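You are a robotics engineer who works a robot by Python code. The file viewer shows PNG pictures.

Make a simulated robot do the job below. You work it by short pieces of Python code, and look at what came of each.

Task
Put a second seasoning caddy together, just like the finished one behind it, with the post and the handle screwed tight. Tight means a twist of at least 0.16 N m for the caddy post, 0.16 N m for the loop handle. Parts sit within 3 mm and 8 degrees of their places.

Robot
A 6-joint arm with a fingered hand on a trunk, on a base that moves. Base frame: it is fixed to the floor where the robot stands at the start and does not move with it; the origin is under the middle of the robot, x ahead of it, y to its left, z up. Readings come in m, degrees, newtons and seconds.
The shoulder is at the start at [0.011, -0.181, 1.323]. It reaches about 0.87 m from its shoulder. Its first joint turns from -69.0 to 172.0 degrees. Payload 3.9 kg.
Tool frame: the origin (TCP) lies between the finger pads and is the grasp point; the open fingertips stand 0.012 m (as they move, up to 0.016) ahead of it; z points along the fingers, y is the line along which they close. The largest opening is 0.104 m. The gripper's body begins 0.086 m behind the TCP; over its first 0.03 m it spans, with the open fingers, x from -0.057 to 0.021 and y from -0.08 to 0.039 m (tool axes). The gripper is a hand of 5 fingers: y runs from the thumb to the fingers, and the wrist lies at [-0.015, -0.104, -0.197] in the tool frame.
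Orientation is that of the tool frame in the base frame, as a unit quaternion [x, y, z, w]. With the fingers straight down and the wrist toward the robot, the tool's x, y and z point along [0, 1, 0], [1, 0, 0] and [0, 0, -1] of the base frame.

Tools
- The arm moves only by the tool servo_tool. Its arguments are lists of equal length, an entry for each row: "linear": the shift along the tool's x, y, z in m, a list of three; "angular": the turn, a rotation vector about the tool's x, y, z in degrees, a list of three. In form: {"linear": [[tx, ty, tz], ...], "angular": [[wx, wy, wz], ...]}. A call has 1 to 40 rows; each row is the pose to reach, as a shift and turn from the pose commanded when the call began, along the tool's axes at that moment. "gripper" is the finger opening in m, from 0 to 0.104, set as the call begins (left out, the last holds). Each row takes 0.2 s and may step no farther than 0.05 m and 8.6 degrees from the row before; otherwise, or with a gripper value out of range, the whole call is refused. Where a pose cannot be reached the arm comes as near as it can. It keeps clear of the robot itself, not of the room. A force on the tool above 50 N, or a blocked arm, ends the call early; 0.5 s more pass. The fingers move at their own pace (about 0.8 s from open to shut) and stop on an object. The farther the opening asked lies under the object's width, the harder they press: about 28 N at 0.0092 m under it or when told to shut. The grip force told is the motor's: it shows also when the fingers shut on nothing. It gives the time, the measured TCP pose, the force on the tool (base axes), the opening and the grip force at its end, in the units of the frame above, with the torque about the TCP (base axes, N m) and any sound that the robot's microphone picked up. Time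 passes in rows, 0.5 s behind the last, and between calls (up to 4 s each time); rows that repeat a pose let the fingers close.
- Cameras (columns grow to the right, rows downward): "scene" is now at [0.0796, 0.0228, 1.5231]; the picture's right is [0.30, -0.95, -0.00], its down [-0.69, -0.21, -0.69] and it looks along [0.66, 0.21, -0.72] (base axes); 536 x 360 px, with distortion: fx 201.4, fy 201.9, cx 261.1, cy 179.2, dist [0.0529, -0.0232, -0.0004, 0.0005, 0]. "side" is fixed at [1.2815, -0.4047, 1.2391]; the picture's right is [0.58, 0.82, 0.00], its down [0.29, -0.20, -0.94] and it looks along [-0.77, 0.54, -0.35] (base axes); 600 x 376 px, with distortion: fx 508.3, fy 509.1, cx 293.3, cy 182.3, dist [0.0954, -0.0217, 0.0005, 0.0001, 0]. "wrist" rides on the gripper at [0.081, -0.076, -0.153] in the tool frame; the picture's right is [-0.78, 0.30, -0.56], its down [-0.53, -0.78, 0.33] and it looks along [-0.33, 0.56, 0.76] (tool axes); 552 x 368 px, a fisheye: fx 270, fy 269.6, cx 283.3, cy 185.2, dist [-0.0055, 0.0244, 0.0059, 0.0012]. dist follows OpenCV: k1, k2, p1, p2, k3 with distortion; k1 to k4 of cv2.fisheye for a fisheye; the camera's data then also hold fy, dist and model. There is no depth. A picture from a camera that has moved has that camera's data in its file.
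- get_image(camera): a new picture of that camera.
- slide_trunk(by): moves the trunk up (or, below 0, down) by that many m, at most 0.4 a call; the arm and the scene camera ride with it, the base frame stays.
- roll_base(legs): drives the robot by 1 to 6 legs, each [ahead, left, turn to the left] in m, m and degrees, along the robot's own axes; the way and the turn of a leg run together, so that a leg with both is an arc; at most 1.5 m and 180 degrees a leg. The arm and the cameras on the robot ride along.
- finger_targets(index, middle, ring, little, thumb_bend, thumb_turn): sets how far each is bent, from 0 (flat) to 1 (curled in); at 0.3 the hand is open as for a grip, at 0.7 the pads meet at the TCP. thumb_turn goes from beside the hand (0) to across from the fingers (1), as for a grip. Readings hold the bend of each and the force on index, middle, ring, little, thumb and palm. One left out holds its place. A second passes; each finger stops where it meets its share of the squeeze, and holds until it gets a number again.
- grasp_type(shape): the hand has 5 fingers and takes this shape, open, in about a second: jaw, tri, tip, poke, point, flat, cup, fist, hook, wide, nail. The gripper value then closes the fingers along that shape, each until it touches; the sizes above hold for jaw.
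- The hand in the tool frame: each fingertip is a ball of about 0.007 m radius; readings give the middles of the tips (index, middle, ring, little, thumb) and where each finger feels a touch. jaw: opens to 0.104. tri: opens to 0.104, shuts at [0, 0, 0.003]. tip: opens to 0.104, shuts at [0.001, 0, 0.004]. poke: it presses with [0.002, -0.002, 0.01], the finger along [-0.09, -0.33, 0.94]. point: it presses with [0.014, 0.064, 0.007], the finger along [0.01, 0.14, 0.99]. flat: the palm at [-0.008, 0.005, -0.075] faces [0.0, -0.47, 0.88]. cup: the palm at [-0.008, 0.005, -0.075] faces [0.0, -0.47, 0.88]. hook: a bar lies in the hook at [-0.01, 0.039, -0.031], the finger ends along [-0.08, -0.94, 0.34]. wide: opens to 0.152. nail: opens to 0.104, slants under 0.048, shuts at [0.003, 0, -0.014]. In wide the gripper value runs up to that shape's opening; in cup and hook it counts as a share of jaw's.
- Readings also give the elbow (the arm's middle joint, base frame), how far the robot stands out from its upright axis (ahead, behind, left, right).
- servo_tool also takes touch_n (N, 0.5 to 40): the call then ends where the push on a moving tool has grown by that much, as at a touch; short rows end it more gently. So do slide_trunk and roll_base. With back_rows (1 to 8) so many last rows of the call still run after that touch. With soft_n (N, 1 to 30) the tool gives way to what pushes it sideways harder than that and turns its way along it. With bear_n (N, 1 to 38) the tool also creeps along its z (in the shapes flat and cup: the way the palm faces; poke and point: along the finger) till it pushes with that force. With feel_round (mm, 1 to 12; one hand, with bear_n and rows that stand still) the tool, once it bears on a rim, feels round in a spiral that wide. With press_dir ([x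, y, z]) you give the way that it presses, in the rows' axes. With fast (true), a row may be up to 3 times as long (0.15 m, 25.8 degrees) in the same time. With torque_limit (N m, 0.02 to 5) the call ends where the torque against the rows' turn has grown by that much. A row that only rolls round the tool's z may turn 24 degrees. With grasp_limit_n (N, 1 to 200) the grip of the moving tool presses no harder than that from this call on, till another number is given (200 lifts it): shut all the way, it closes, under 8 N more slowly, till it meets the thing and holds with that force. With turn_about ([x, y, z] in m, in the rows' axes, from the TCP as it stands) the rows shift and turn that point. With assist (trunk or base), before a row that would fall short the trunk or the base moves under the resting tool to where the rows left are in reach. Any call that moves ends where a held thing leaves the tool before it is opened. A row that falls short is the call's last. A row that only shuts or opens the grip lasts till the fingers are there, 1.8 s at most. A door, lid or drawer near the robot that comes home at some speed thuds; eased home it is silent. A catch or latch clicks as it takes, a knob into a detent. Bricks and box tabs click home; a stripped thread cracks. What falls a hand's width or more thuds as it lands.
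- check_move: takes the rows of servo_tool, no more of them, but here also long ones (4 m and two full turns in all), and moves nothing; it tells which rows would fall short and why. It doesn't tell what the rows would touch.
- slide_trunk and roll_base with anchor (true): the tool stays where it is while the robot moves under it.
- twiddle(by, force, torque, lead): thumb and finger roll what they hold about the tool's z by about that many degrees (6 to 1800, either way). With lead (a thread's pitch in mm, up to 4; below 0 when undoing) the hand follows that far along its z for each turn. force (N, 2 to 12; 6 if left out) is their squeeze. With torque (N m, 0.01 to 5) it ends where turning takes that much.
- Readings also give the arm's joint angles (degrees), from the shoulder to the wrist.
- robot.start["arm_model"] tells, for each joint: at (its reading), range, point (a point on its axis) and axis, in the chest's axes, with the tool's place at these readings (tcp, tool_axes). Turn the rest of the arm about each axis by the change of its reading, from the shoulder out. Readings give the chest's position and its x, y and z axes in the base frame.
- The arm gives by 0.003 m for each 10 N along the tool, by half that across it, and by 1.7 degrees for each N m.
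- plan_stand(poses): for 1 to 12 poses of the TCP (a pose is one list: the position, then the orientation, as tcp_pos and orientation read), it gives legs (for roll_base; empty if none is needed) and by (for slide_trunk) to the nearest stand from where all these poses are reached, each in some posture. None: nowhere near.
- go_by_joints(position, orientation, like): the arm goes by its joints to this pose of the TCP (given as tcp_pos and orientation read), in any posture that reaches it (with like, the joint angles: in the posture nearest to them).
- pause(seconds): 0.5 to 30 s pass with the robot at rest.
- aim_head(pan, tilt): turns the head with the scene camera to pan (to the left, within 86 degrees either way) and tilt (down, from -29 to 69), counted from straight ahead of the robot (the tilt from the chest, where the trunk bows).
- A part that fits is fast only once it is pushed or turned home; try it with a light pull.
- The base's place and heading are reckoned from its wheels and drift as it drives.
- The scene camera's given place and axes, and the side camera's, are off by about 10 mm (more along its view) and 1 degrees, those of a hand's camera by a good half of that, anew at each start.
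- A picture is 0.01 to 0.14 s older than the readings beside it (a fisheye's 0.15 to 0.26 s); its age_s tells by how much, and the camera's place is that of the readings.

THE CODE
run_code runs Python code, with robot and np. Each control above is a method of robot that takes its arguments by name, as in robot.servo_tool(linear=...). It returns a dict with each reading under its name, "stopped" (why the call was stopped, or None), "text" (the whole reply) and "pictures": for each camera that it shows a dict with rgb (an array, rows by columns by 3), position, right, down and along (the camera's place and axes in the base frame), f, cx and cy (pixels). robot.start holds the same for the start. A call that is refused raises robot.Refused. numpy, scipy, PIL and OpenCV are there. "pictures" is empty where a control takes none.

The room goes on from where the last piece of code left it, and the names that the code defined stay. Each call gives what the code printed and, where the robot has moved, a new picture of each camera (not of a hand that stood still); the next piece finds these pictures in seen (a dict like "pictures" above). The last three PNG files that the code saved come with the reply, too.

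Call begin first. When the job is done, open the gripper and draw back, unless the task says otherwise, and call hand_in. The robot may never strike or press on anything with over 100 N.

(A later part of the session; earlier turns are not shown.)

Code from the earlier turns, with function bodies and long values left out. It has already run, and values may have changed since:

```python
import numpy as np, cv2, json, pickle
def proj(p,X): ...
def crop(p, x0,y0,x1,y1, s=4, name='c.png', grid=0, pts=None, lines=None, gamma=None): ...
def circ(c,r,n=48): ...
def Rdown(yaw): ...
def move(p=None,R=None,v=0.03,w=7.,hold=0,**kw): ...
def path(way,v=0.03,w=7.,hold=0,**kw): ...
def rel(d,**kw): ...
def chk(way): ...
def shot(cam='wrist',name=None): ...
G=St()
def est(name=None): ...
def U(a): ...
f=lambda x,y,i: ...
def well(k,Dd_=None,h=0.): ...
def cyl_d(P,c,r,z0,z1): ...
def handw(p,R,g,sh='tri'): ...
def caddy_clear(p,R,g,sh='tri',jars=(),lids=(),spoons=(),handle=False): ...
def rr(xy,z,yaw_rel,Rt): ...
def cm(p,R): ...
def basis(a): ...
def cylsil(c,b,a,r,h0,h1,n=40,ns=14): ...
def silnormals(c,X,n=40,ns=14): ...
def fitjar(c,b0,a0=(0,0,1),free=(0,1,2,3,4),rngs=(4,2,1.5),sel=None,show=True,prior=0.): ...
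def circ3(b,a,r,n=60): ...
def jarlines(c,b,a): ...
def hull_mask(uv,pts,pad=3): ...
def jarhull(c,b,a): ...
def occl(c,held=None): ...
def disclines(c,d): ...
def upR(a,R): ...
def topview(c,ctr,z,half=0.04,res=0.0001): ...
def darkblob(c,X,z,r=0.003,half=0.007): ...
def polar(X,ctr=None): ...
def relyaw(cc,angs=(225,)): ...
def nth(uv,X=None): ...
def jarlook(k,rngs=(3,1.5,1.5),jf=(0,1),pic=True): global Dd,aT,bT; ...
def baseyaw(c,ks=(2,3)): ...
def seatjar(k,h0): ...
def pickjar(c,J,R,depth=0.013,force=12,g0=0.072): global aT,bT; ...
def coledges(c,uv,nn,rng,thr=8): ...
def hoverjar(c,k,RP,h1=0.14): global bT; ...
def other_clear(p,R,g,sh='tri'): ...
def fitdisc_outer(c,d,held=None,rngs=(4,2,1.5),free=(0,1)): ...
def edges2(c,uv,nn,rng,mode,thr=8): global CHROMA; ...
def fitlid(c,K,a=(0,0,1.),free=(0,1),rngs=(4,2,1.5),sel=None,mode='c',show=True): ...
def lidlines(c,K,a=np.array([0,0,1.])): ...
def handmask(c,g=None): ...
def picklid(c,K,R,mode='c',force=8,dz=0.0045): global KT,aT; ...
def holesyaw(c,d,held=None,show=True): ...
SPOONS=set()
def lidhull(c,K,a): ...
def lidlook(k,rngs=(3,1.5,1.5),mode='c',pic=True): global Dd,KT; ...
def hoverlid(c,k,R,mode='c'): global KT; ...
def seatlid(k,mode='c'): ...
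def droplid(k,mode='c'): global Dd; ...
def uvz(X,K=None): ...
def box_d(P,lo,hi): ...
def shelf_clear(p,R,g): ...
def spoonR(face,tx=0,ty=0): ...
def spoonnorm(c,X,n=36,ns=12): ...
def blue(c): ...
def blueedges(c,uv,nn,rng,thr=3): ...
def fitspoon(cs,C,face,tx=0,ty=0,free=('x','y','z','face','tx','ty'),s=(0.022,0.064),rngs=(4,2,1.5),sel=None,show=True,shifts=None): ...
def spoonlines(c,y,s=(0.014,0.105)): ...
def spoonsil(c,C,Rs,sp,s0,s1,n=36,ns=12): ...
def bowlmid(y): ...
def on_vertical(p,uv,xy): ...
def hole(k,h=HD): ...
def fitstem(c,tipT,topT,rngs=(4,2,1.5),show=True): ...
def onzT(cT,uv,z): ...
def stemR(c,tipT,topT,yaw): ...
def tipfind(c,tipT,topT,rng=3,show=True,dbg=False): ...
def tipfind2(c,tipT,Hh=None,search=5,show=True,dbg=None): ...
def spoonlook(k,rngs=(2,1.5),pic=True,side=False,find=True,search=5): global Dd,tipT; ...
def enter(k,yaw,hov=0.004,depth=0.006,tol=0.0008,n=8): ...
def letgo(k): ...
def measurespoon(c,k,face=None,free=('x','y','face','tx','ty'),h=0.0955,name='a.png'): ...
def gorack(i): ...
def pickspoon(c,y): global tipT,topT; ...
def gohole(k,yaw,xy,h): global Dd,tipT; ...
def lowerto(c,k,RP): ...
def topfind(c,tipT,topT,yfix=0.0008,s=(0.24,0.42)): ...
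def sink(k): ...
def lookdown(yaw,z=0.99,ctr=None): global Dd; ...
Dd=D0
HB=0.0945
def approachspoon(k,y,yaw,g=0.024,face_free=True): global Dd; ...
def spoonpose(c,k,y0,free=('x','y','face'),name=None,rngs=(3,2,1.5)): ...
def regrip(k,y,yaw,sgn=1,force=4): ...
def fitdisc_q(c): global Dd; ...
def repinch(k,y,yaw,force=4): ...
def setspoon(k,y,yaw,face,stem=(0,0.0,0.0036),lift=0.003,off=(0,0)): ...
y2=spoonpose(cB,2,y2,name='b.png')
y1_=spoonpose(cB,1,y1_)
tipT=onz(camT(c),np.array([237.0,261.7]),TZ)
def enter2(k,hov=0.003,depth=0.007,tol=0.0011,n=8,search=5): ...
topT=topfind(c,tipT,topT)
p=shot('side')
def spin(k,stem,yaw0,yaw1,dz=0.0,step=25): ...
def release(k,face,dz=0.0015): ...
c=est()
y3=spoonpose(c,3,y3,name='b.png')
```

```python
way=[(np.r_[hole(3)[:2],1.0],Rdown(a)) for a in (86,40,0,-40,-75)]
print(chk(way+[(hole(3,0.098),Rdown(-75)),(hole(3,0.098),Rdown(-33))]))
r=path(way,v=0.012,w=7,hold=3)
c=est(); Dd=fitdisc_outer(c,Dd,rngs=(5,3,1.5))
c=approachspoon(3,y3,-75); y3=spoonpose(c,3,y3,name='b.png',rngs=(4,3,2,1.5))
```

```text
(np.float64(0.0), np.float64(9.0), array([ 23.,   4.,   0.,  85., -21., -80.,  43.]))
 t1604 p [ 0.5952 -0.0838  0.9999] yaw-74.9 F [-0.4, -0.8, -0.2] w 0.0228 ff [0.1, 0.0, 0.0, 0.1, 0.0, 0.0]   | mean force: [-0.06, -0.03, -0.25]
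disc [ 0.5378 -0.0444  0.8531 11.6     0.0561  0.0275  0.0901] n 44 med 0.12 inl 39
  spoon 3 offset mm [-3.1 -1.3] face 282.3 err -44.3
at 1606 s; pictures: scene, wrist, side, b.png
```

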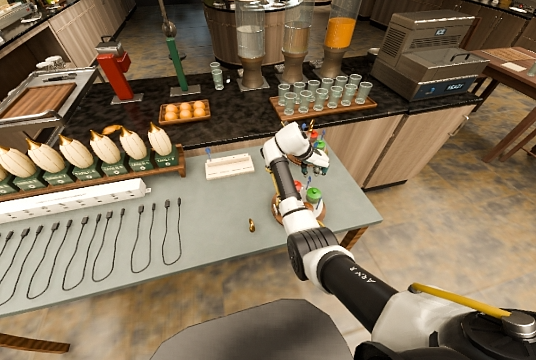

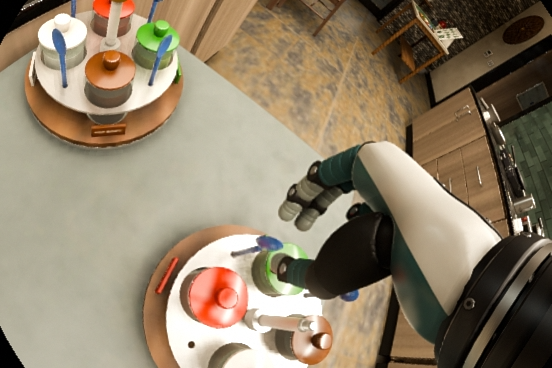

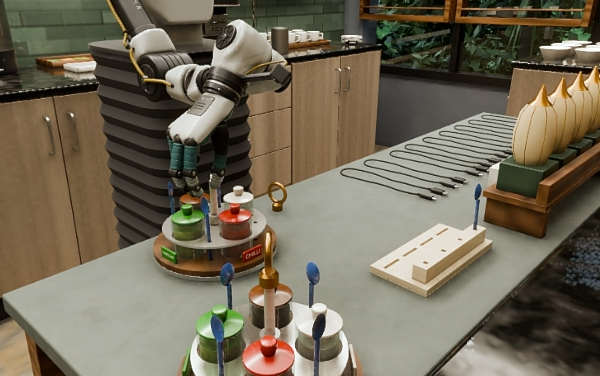

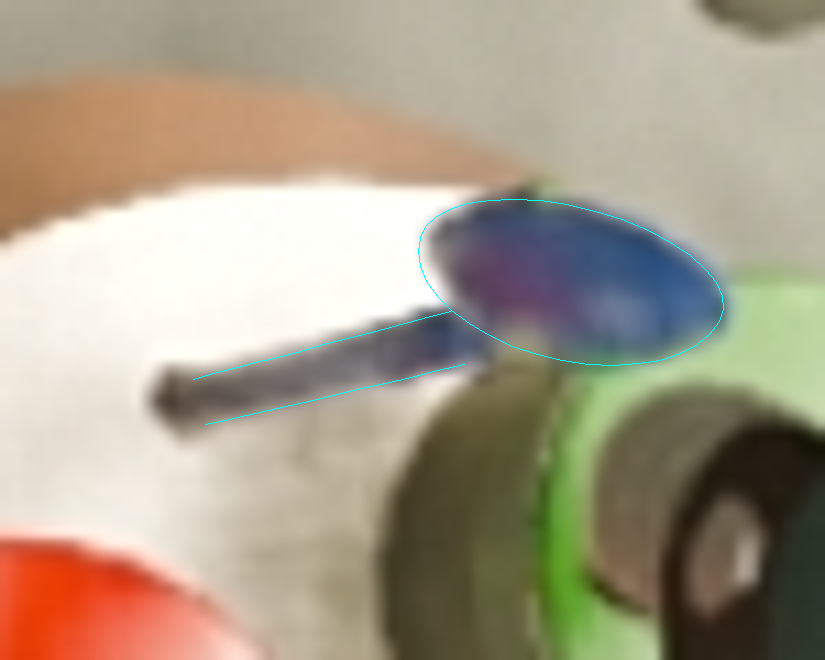

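```python
y3=regrip(3,y3,-76)
c=est(); crop(c,240,210,320,270,10,'a.png')
```

```text
spoon 3 offset mm [-3.2 -0.9] face 282.8 err -43.8
  spoon 3 offset mm [-3.3 -1.3] face 283.4 err -43.2
  offset in tool [ 0.2  1.  -0. ]
 t1617 p [ 0.5951 -0.0856  0.9186] yaw-76.1 F [0.0, 0.1, 0.6] w 0.0017 ff [1.9, 2.2, 0.1, 0.0, 4.0, 0.1]   | mean force: [-0.06, -0.01, 0.18]
[[0.009, 0.0065, 0.0034], [-0.0079, 0.0068, 0.004], [-0.0242, -0.0047, -0.0615], [-0.0364, -0.0077, -0.0676], [0.0002, -0.01, 0.0027]]
at 1617 s; pictures: scene, wrist, side, b.png, c.png, a.png
```

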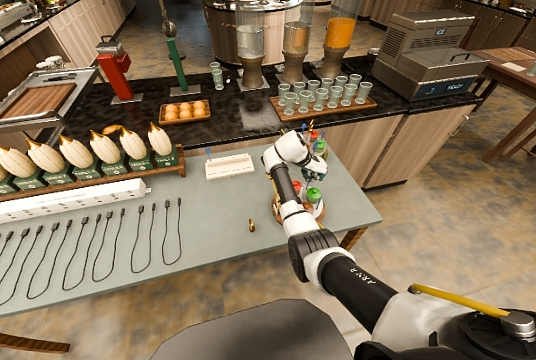

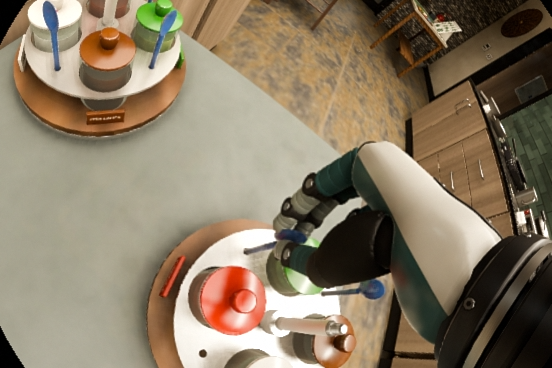

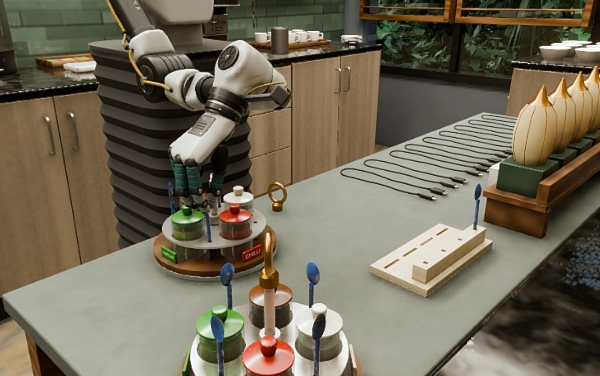

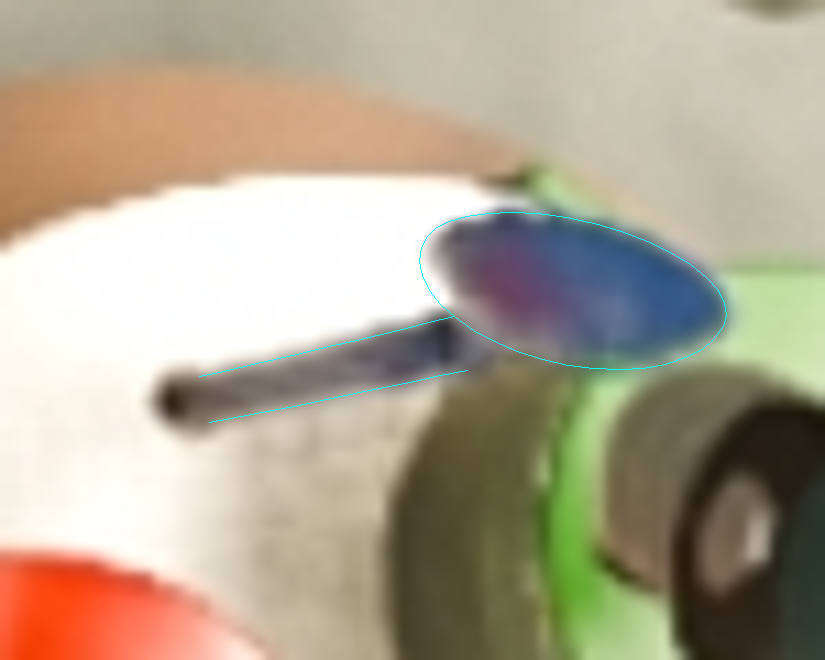

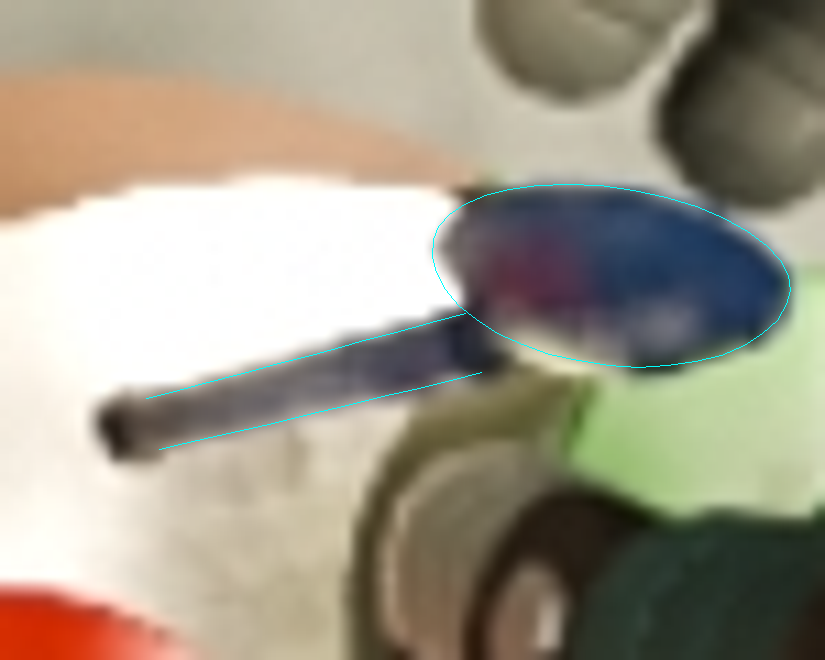

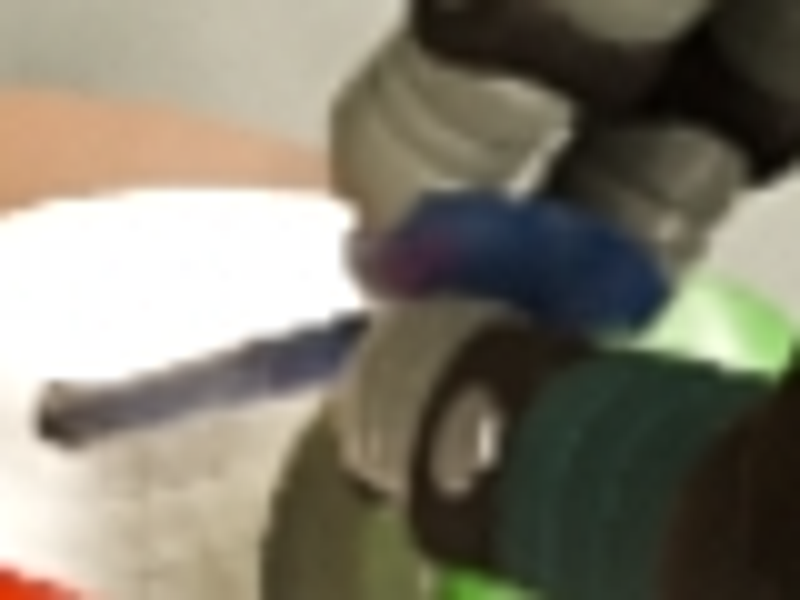

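```python
stemB=np.array([0.0,-0.002,0.0036])
c=spin(3,stemB,-76,-33.4)
crop(c,240,210,320,270,10,'a.png')
c,y3=release(3,326.6,dz=0)
```

```text
yaw -55 pinch-hole [ 1.3 -0.8] [0.23, -0.04, -0.15] [1.8, 2.3, 0.1, 0.0, 4.1, 0.1] None
  yaw -33 pinch-hole [ 0.3 -0.2] [0.16, 0.17, 0.23] [1.8, 2.3, 0.1, 0.0, 4.1, 0.0] None
  spoon 3 offset mm [-1.5 -4.8] face 328.3 err 1.7
at 1628 s; pictures: scene, wrist, side, a.png, c.png
```

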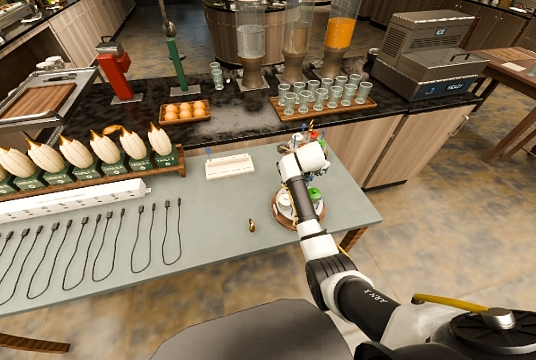

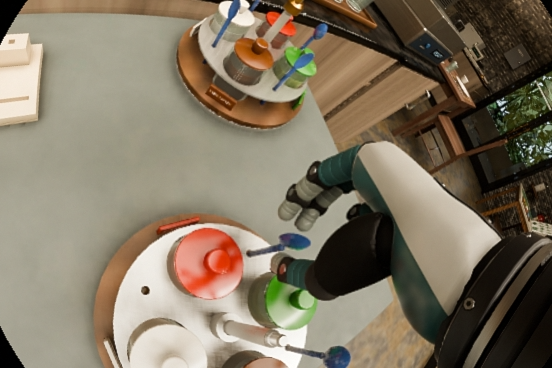

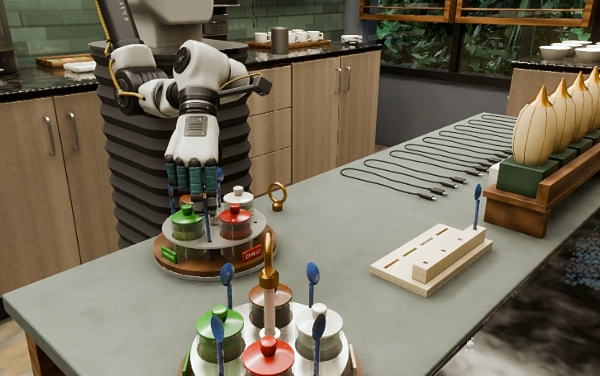

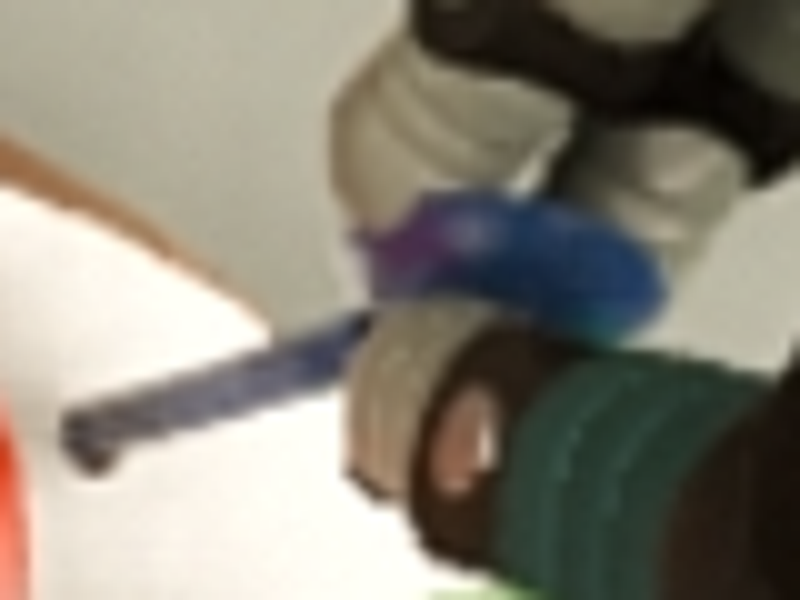

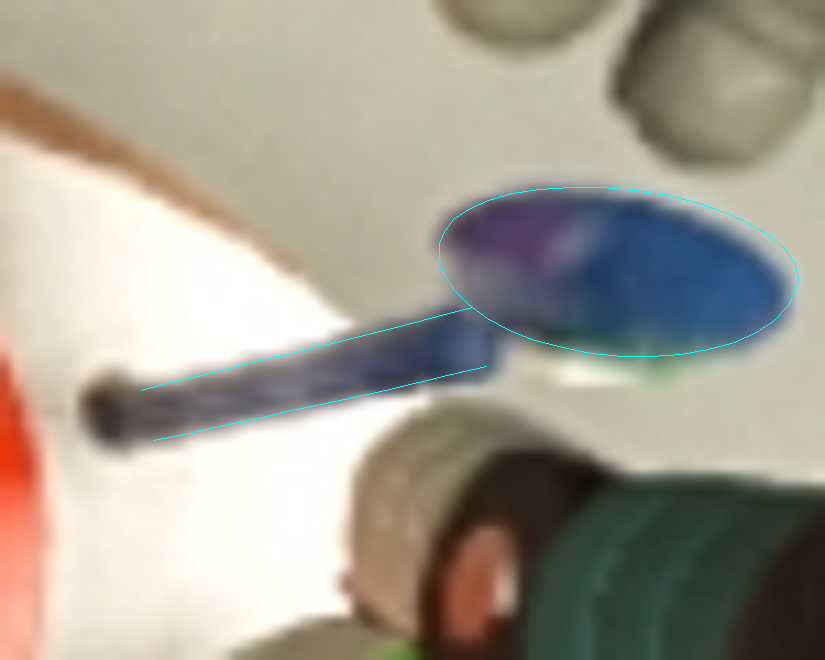

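```python
r=rel([0,0,0.035],v=0.004,touch_n=2,hold=2); assert r['stopped'] is None
rel([0,0,0.04],v=0.01,quiet=True)
cB=lookdown(-30,0.99,ctr=hole(3))
fitdisc_q(cB)
y3=spoonpose(cB,3,y3,name='b.png')
y2=spoonpose(cB,2,np.r_[hole(2,HB)*1000,y2[3:]])
y1_=spoonpose(cB,1,np.r_[hole(1,HB)*1000,y1_[3:]])
```

```text
t1630 p [ 0.5989 -0.0829  0.9545] yaw-33.3 F [-0.1, 0.2, 0.7] w 0.0236 ff [0.0, 0.1, 0.0, 0.0, 0.0, 0.0]   | mean force: [0.31, 0.38, 0.02]
(np.float64(0.0), np.float64(25.0), array([ 28.,  24.,   0.,  86.,   0., -84.,  36.]))
disc [ 0.5392 -0.0437  0.8531 11.6     0.0561  0.0275  0.0901] n 38 med 0.11 inl 38
  spoon 3 offset mm [-1.4 -1.4] face 321.2 err -5.4
  spoon 2 offset mm [0. 0.] face 233.9 err -2.7
  spoon 1 offset mm [0. 0.] face 142.9 err -3.7
at 1635 s; pictures: scene, wrist, side, a.png, b.png
```

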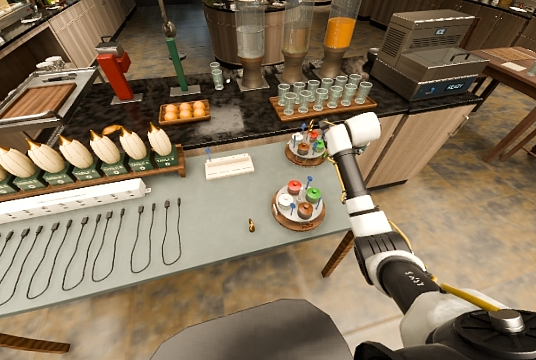

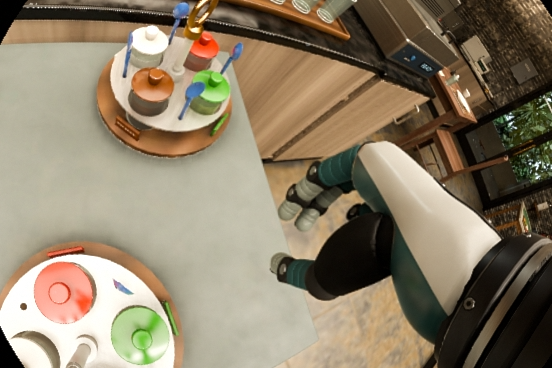

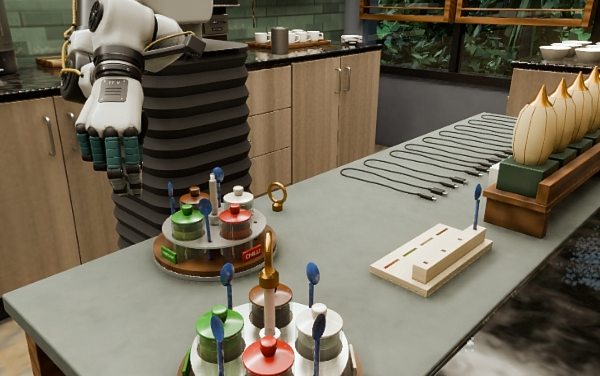

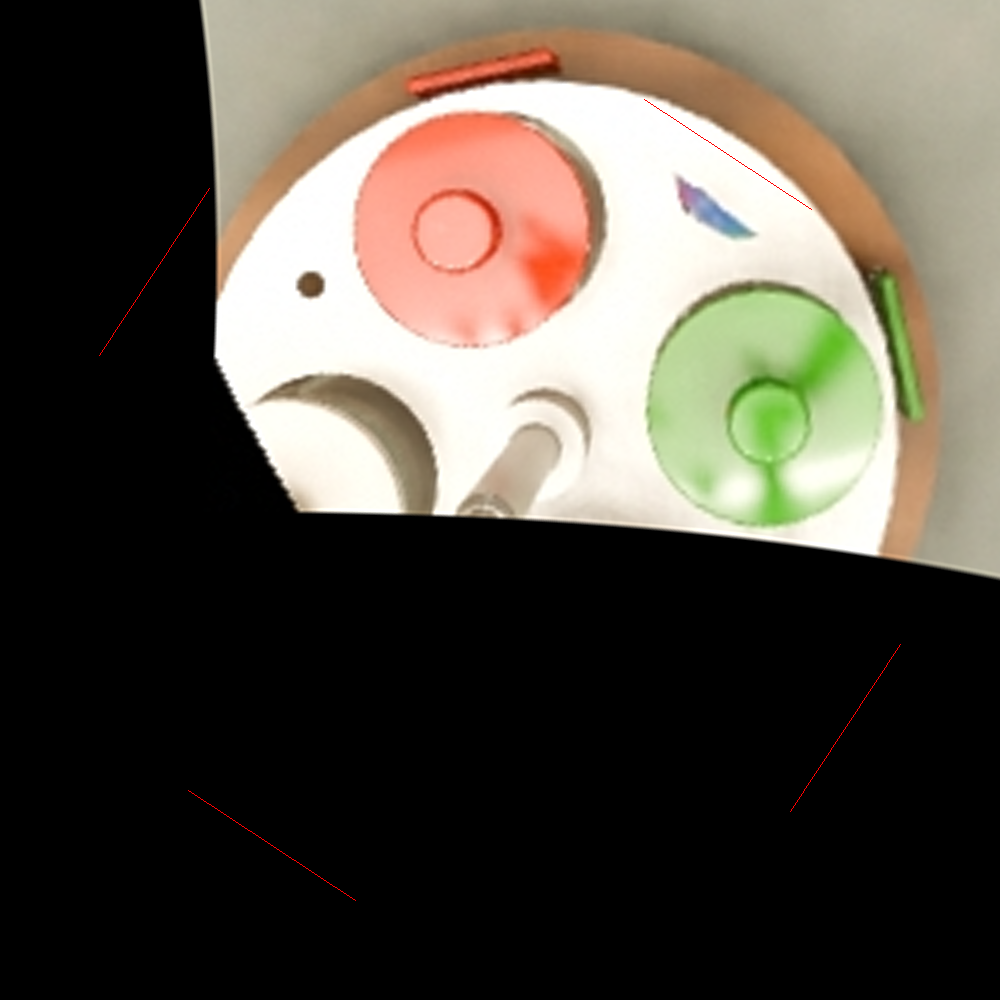

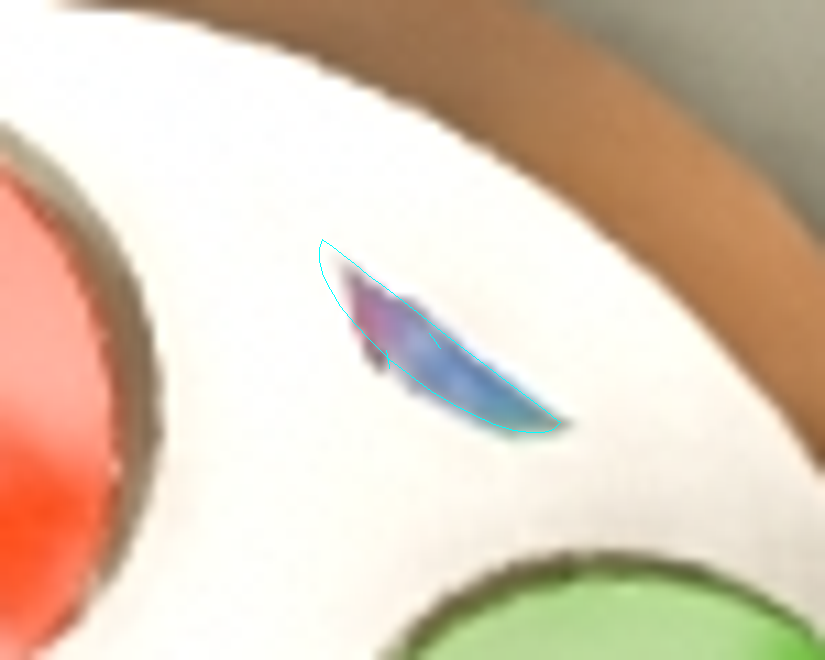

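```python
y3[:2]=hole(3)[:2]*1000+[-2.6,-2.6]; y3[3]=323
r=path([(np.r_[hole(3)[:2],0.99],Rdown(-35))],v=0.018,hold=2,quiet=True)
y3=regrip(3,y3,-35)
c=spin(3,stemB,-35,-30.5)
crop(c,240,210,320,270,10,'a.png',lines=[proj(c,np.array([hole(3),hole(3,0.09)])),proj(c,circ(hole(3),0.0032))])
p=shot('side'); crop(p,185,185,235,270,10,'c.png',grid=10)
```

```text
spoon 3 offset mm [-1.7 -3.2] face 326.8 err 0.2
  spoon 3 offset mm [-1.8 -4.5] face 327.7 err 1.1
  offset in tool [-1.1  0.2 -0.6]
 t1648 p [ 0.5982 -0.0874  0.9197] yaw-35.0 F [0.0, -0.3, 0.3] w 0.0005 ff [2.0, 2.7, 0.0, 0.0, 4.6, 0.0]   | mean force: [-0.1, 0.24, 0.01]
[[0.0095, 0.0075, 0.0041], [-0.0081, 0.0072, 0.0043], [-0.0247, -0.0059, -0.0621], [-0.0363, -0.0065, -0.0689], [-0.0005, -0.0089, 0.0034]]
  yaw -30 pinch-hole [-0.5 -0.2] [-0.36, -0.3, 0.23] [2.3, 2.3, 0.1, 0.0, 4.5, 0.0] None
at 1650 s; pictures: scene, wrist, side, b.png, a.png, c.png
```

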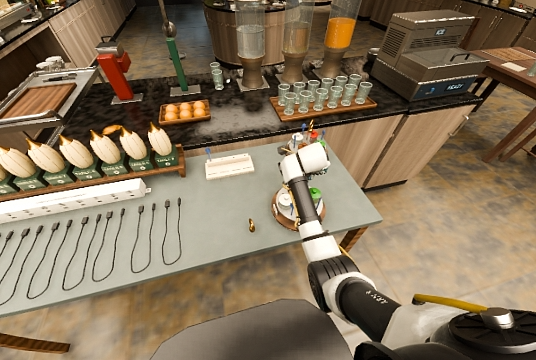

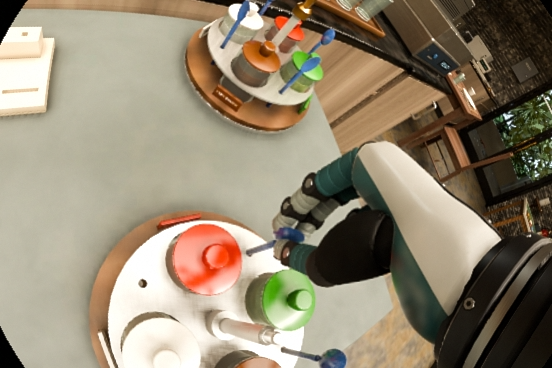

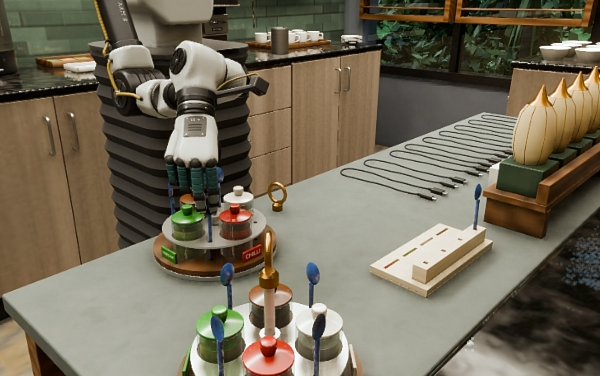

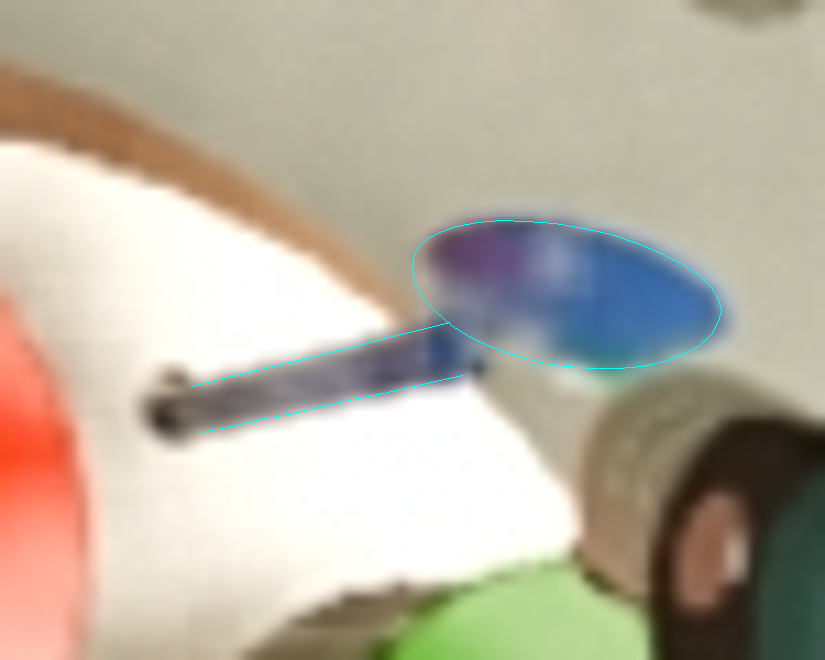

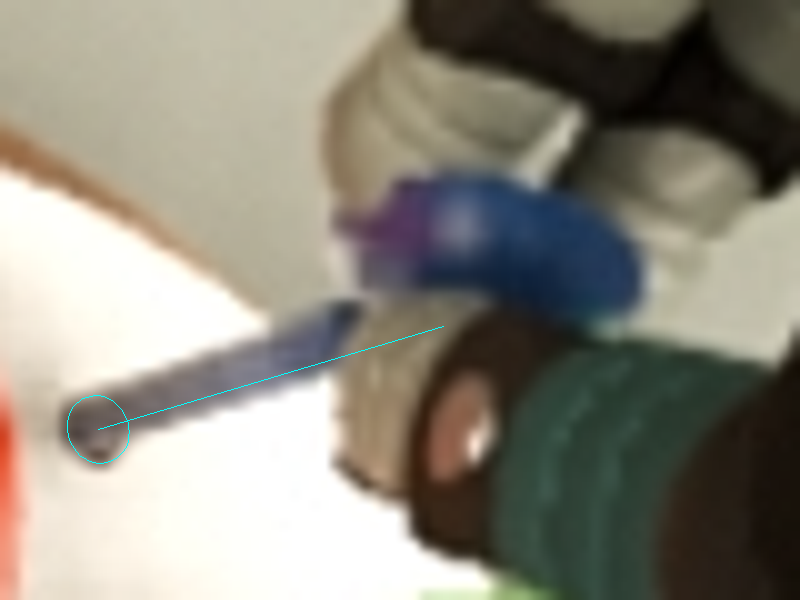

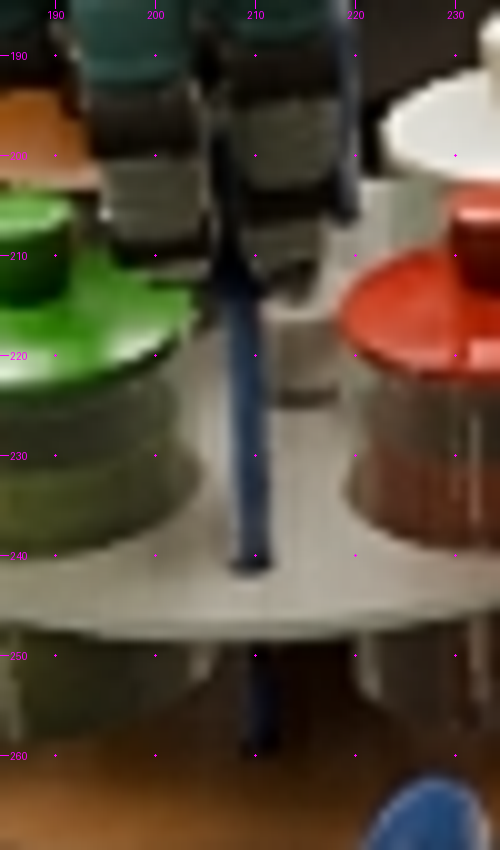

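```python
rel([-0.0007,-0.0001,0],hold=2,quiet=True)
c,y3=release(3,326.6,dz=0)
r=rel([0,0,0.035],v=0.004,touch_n=2,hold=2); assert r['stopped'] is None
rel([0,0,0.04],v=0.01,quiet=True)
cB=lookdown(0,0.99,ctr=hole(3))
fitdisc_q(cB)
y3=spoonpose(cB,3,y3,name='b.png')
```

```text
spoon 3 offset mm [-1.3 -4.4] face 329.0 err 2.4
 t1663 p [ 0.5991 -0.0832  0.9554] yaw-30.5 F [-0.2, -0.1, 0.5] w 0.0199 ff [0.0, 0.1, 0.0, 0.1, 0.0, 0.1]   | mean force: [0.64, 0.1, 0.22]
(np.float64(0.1), np.float64(28.0), array([ 37.,  24.,   0.,  73.,  18., -75.,   4.]))
disc [ 0.5368 -0.0435  0.8531 11.6     0.0561  0.0275  0.0901] n 35 med 0.12 inl 35
  spoon 3 offset mm [-1.8 -1. ] face 325.1 err -1.5
at 1668 s; pictures: scene, wrist, side, c.png, a.png, b.png
```

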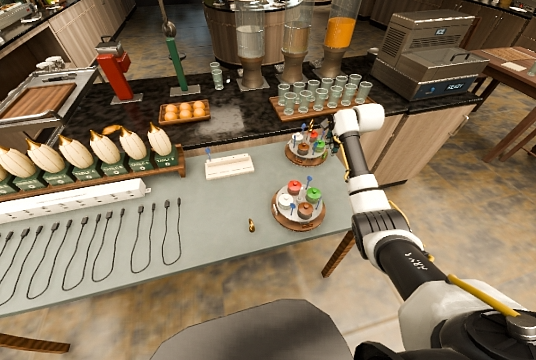

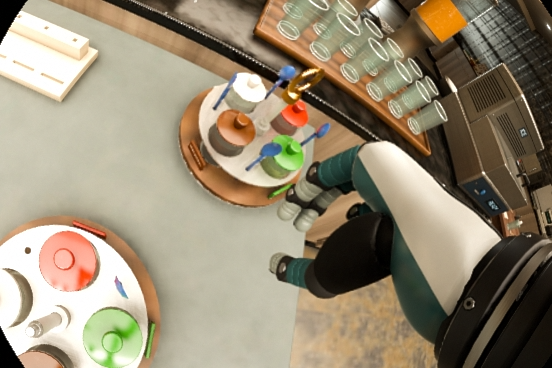

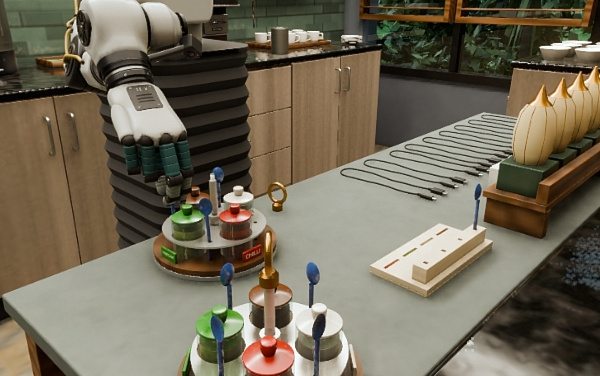

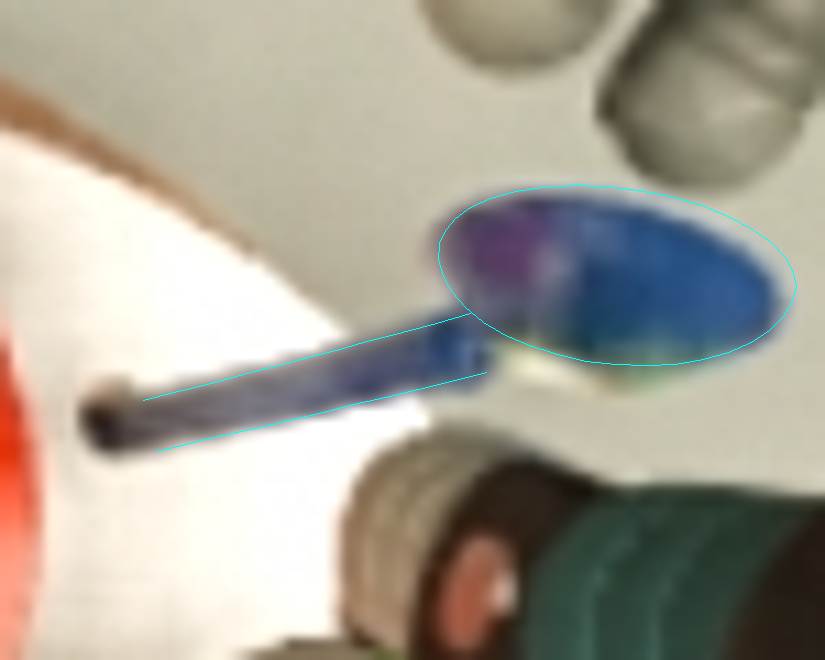

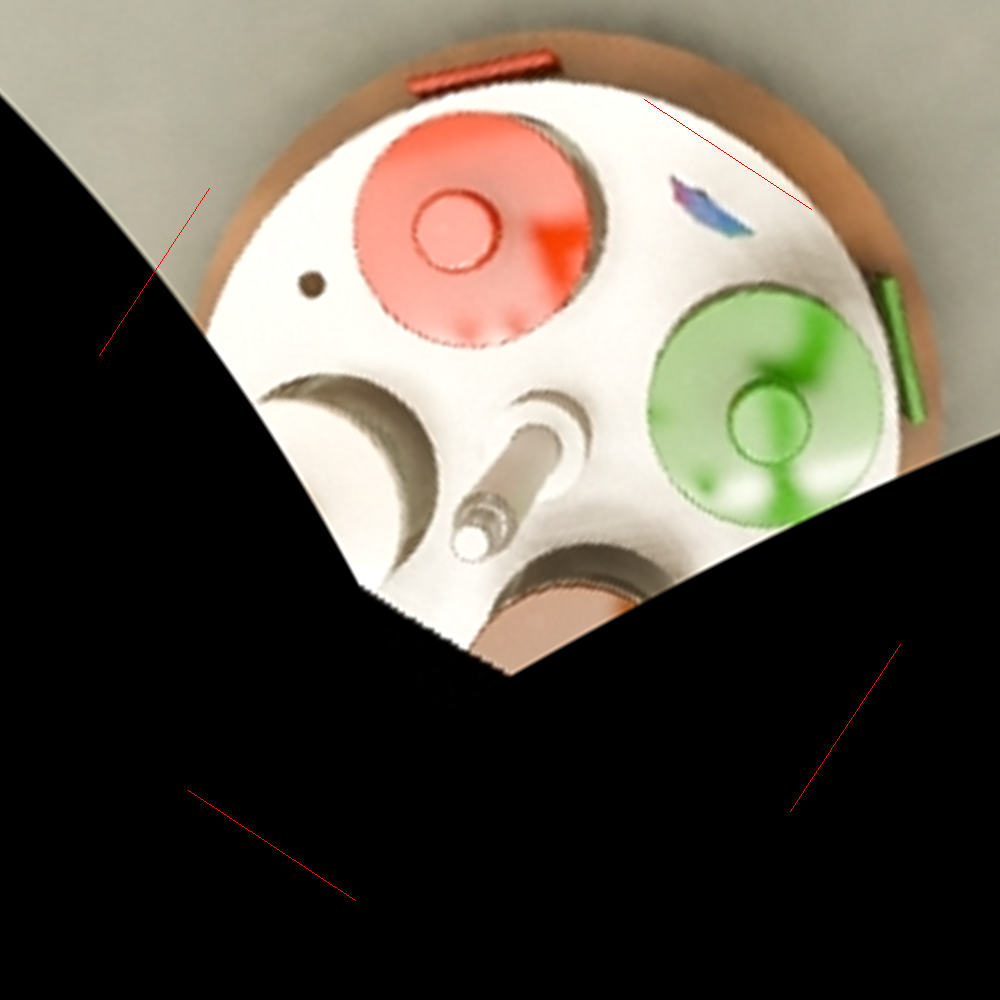

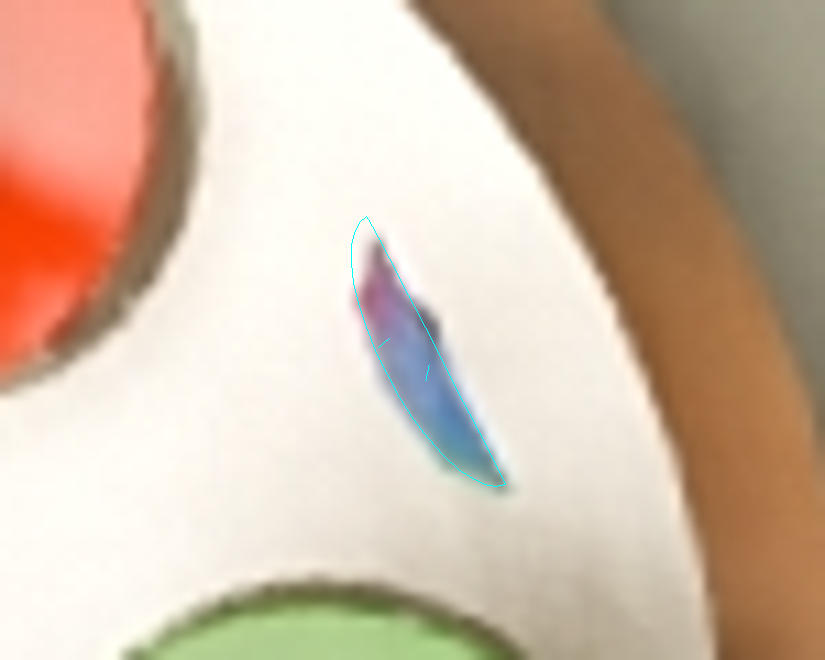

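```python
c,y=gorack(3)
```

```text
roll t1673 p [0.5994 0.2619 1.06  ] yaw11.4 F [0.4, -0.7, -0.1] w 0.0199 ff [0.0, 0.0, 0.0, 0.1, 0.0, 0.0]  
  base [0.049, 0.4491, 11.7] q [23.8, 17.6, 0.0, 116.2, 17.1, -101.8, 8.0]
roll t1675 p [0.654  0.2688 1.0588] yaw11.2 F [0.2, 0.0, -0.3] w 0.0199 ff [0.1, 0.1, 0.0, 0.0, 0.0, 0.1]  
  base [0.1053, 0.4594, 11.8] q [23.9, 17.5, 0.0, 116.2, 17.1, -101.8, 8.0]
 t1678 p [0.7907 0.3321 0.9548] yaw11.2 F [-0.1, 0.0, 0.6] w 0.0199 ff [0.0, 0.0, 0.0, 0.0, 0.1, 0.0]   | mean force: [0.29, 0.16, 0.06]
spoon {'x': 793.42, 'y': 340.14} n 36 med 0.43 inl 21
spoon {'x': 793.48, 'y': 340.26, 'face': 186.66} n 37 med 0.33 inl 25
at 1678 s; pictures: scene, wrist, side, a.png
```

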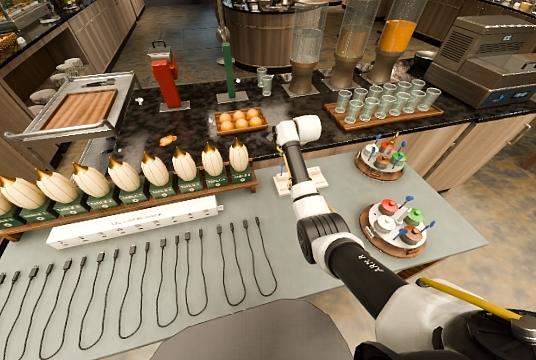

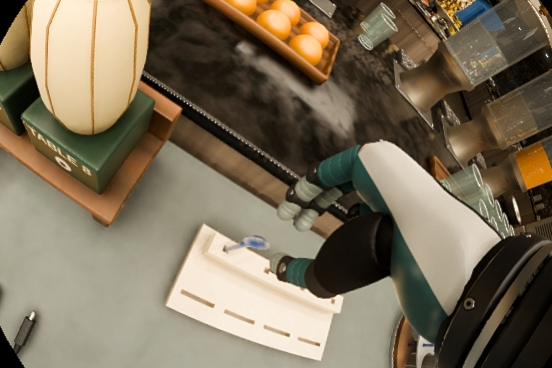

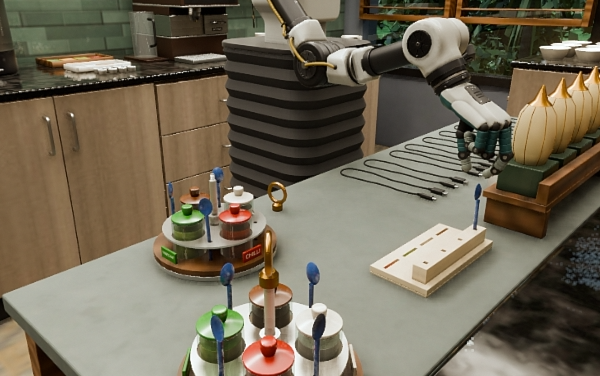

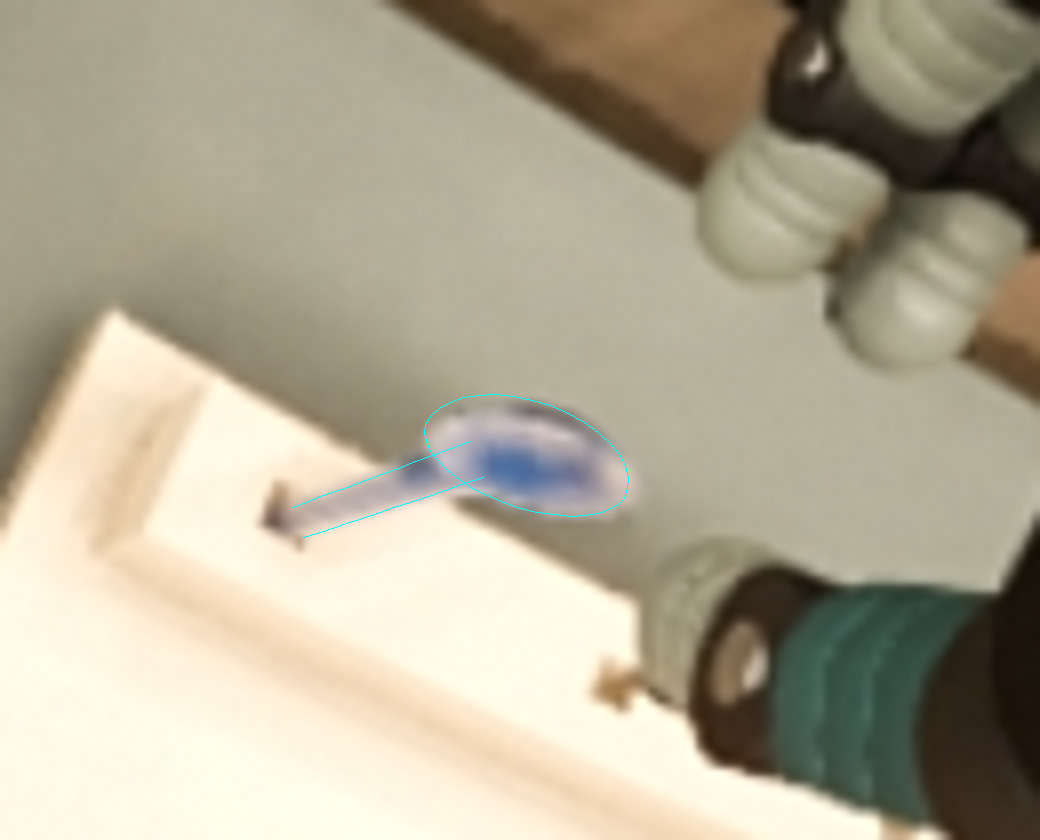

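```python
c=pickspoon(c,y)
print(tipT)
```

```text
spoon {'x': 794.77, 'y': 339.84} n 35 med 0.32 inl 21
spoon {'x': 794.75, 'y': 339.14} n 34 med 0.23 inl 27
offset [ 0.2 -1.2 -0. ]
 t1689 p [0.7944 0.3399 0.9115] yaw11.4 F [0.1, -0.7, -0.1] w 0.0001 ff [1.9, 2.0, 0.1, 0.0, 3.3, 0.1]   | mean force: [-0.19, -0.14, 0.1]
 t1690 p [0.7944 0.3399 0.9115] yaw11.4 F [-0.1, -0.6, 0.3] w 0.0001 ff [3.7, 4.4, 0.0, 0.0, 6.9, 0.0]   | mean force: [-0.13, -0.23, 0.1]
[[0.0089, 0.0078, 0.0035], [-0.0082, 0.007, 0.0045], [-0.0248, -0.0048, -0.0667], [-0.0367, -0.0059, -0.0698], [0.0, -0.0071, 0.0028]]
 t1695 p [0.7942 0.3397 0.9653] yaw11.4 F [-0.3, 0.2, 0.0] w 0.0001 ff [4.0, 4.1, 0.0, 0.1, 7.1, 0.0]  
 t1698 p [0.6753 0.2722 1.0806] yaw11.4 F [0.5, 0.8, 0.4] w 0.0001 ff [4.0, 4.2, 0.1, 0.1, 6.9, 0.0]   | mean force: [-0.04, -0.03, 0.24]
tip px [230.6 253.7] hole shift [0. 0.] tipT [  3.6   0.9 106.2] rms 25.8 stem [141. 138. 136.] bg [219. 211. 190.]
[0.0036 0.0009 0.1062]
at 1698 s; pictures: scene, wrist, side, b.png, a.png
```

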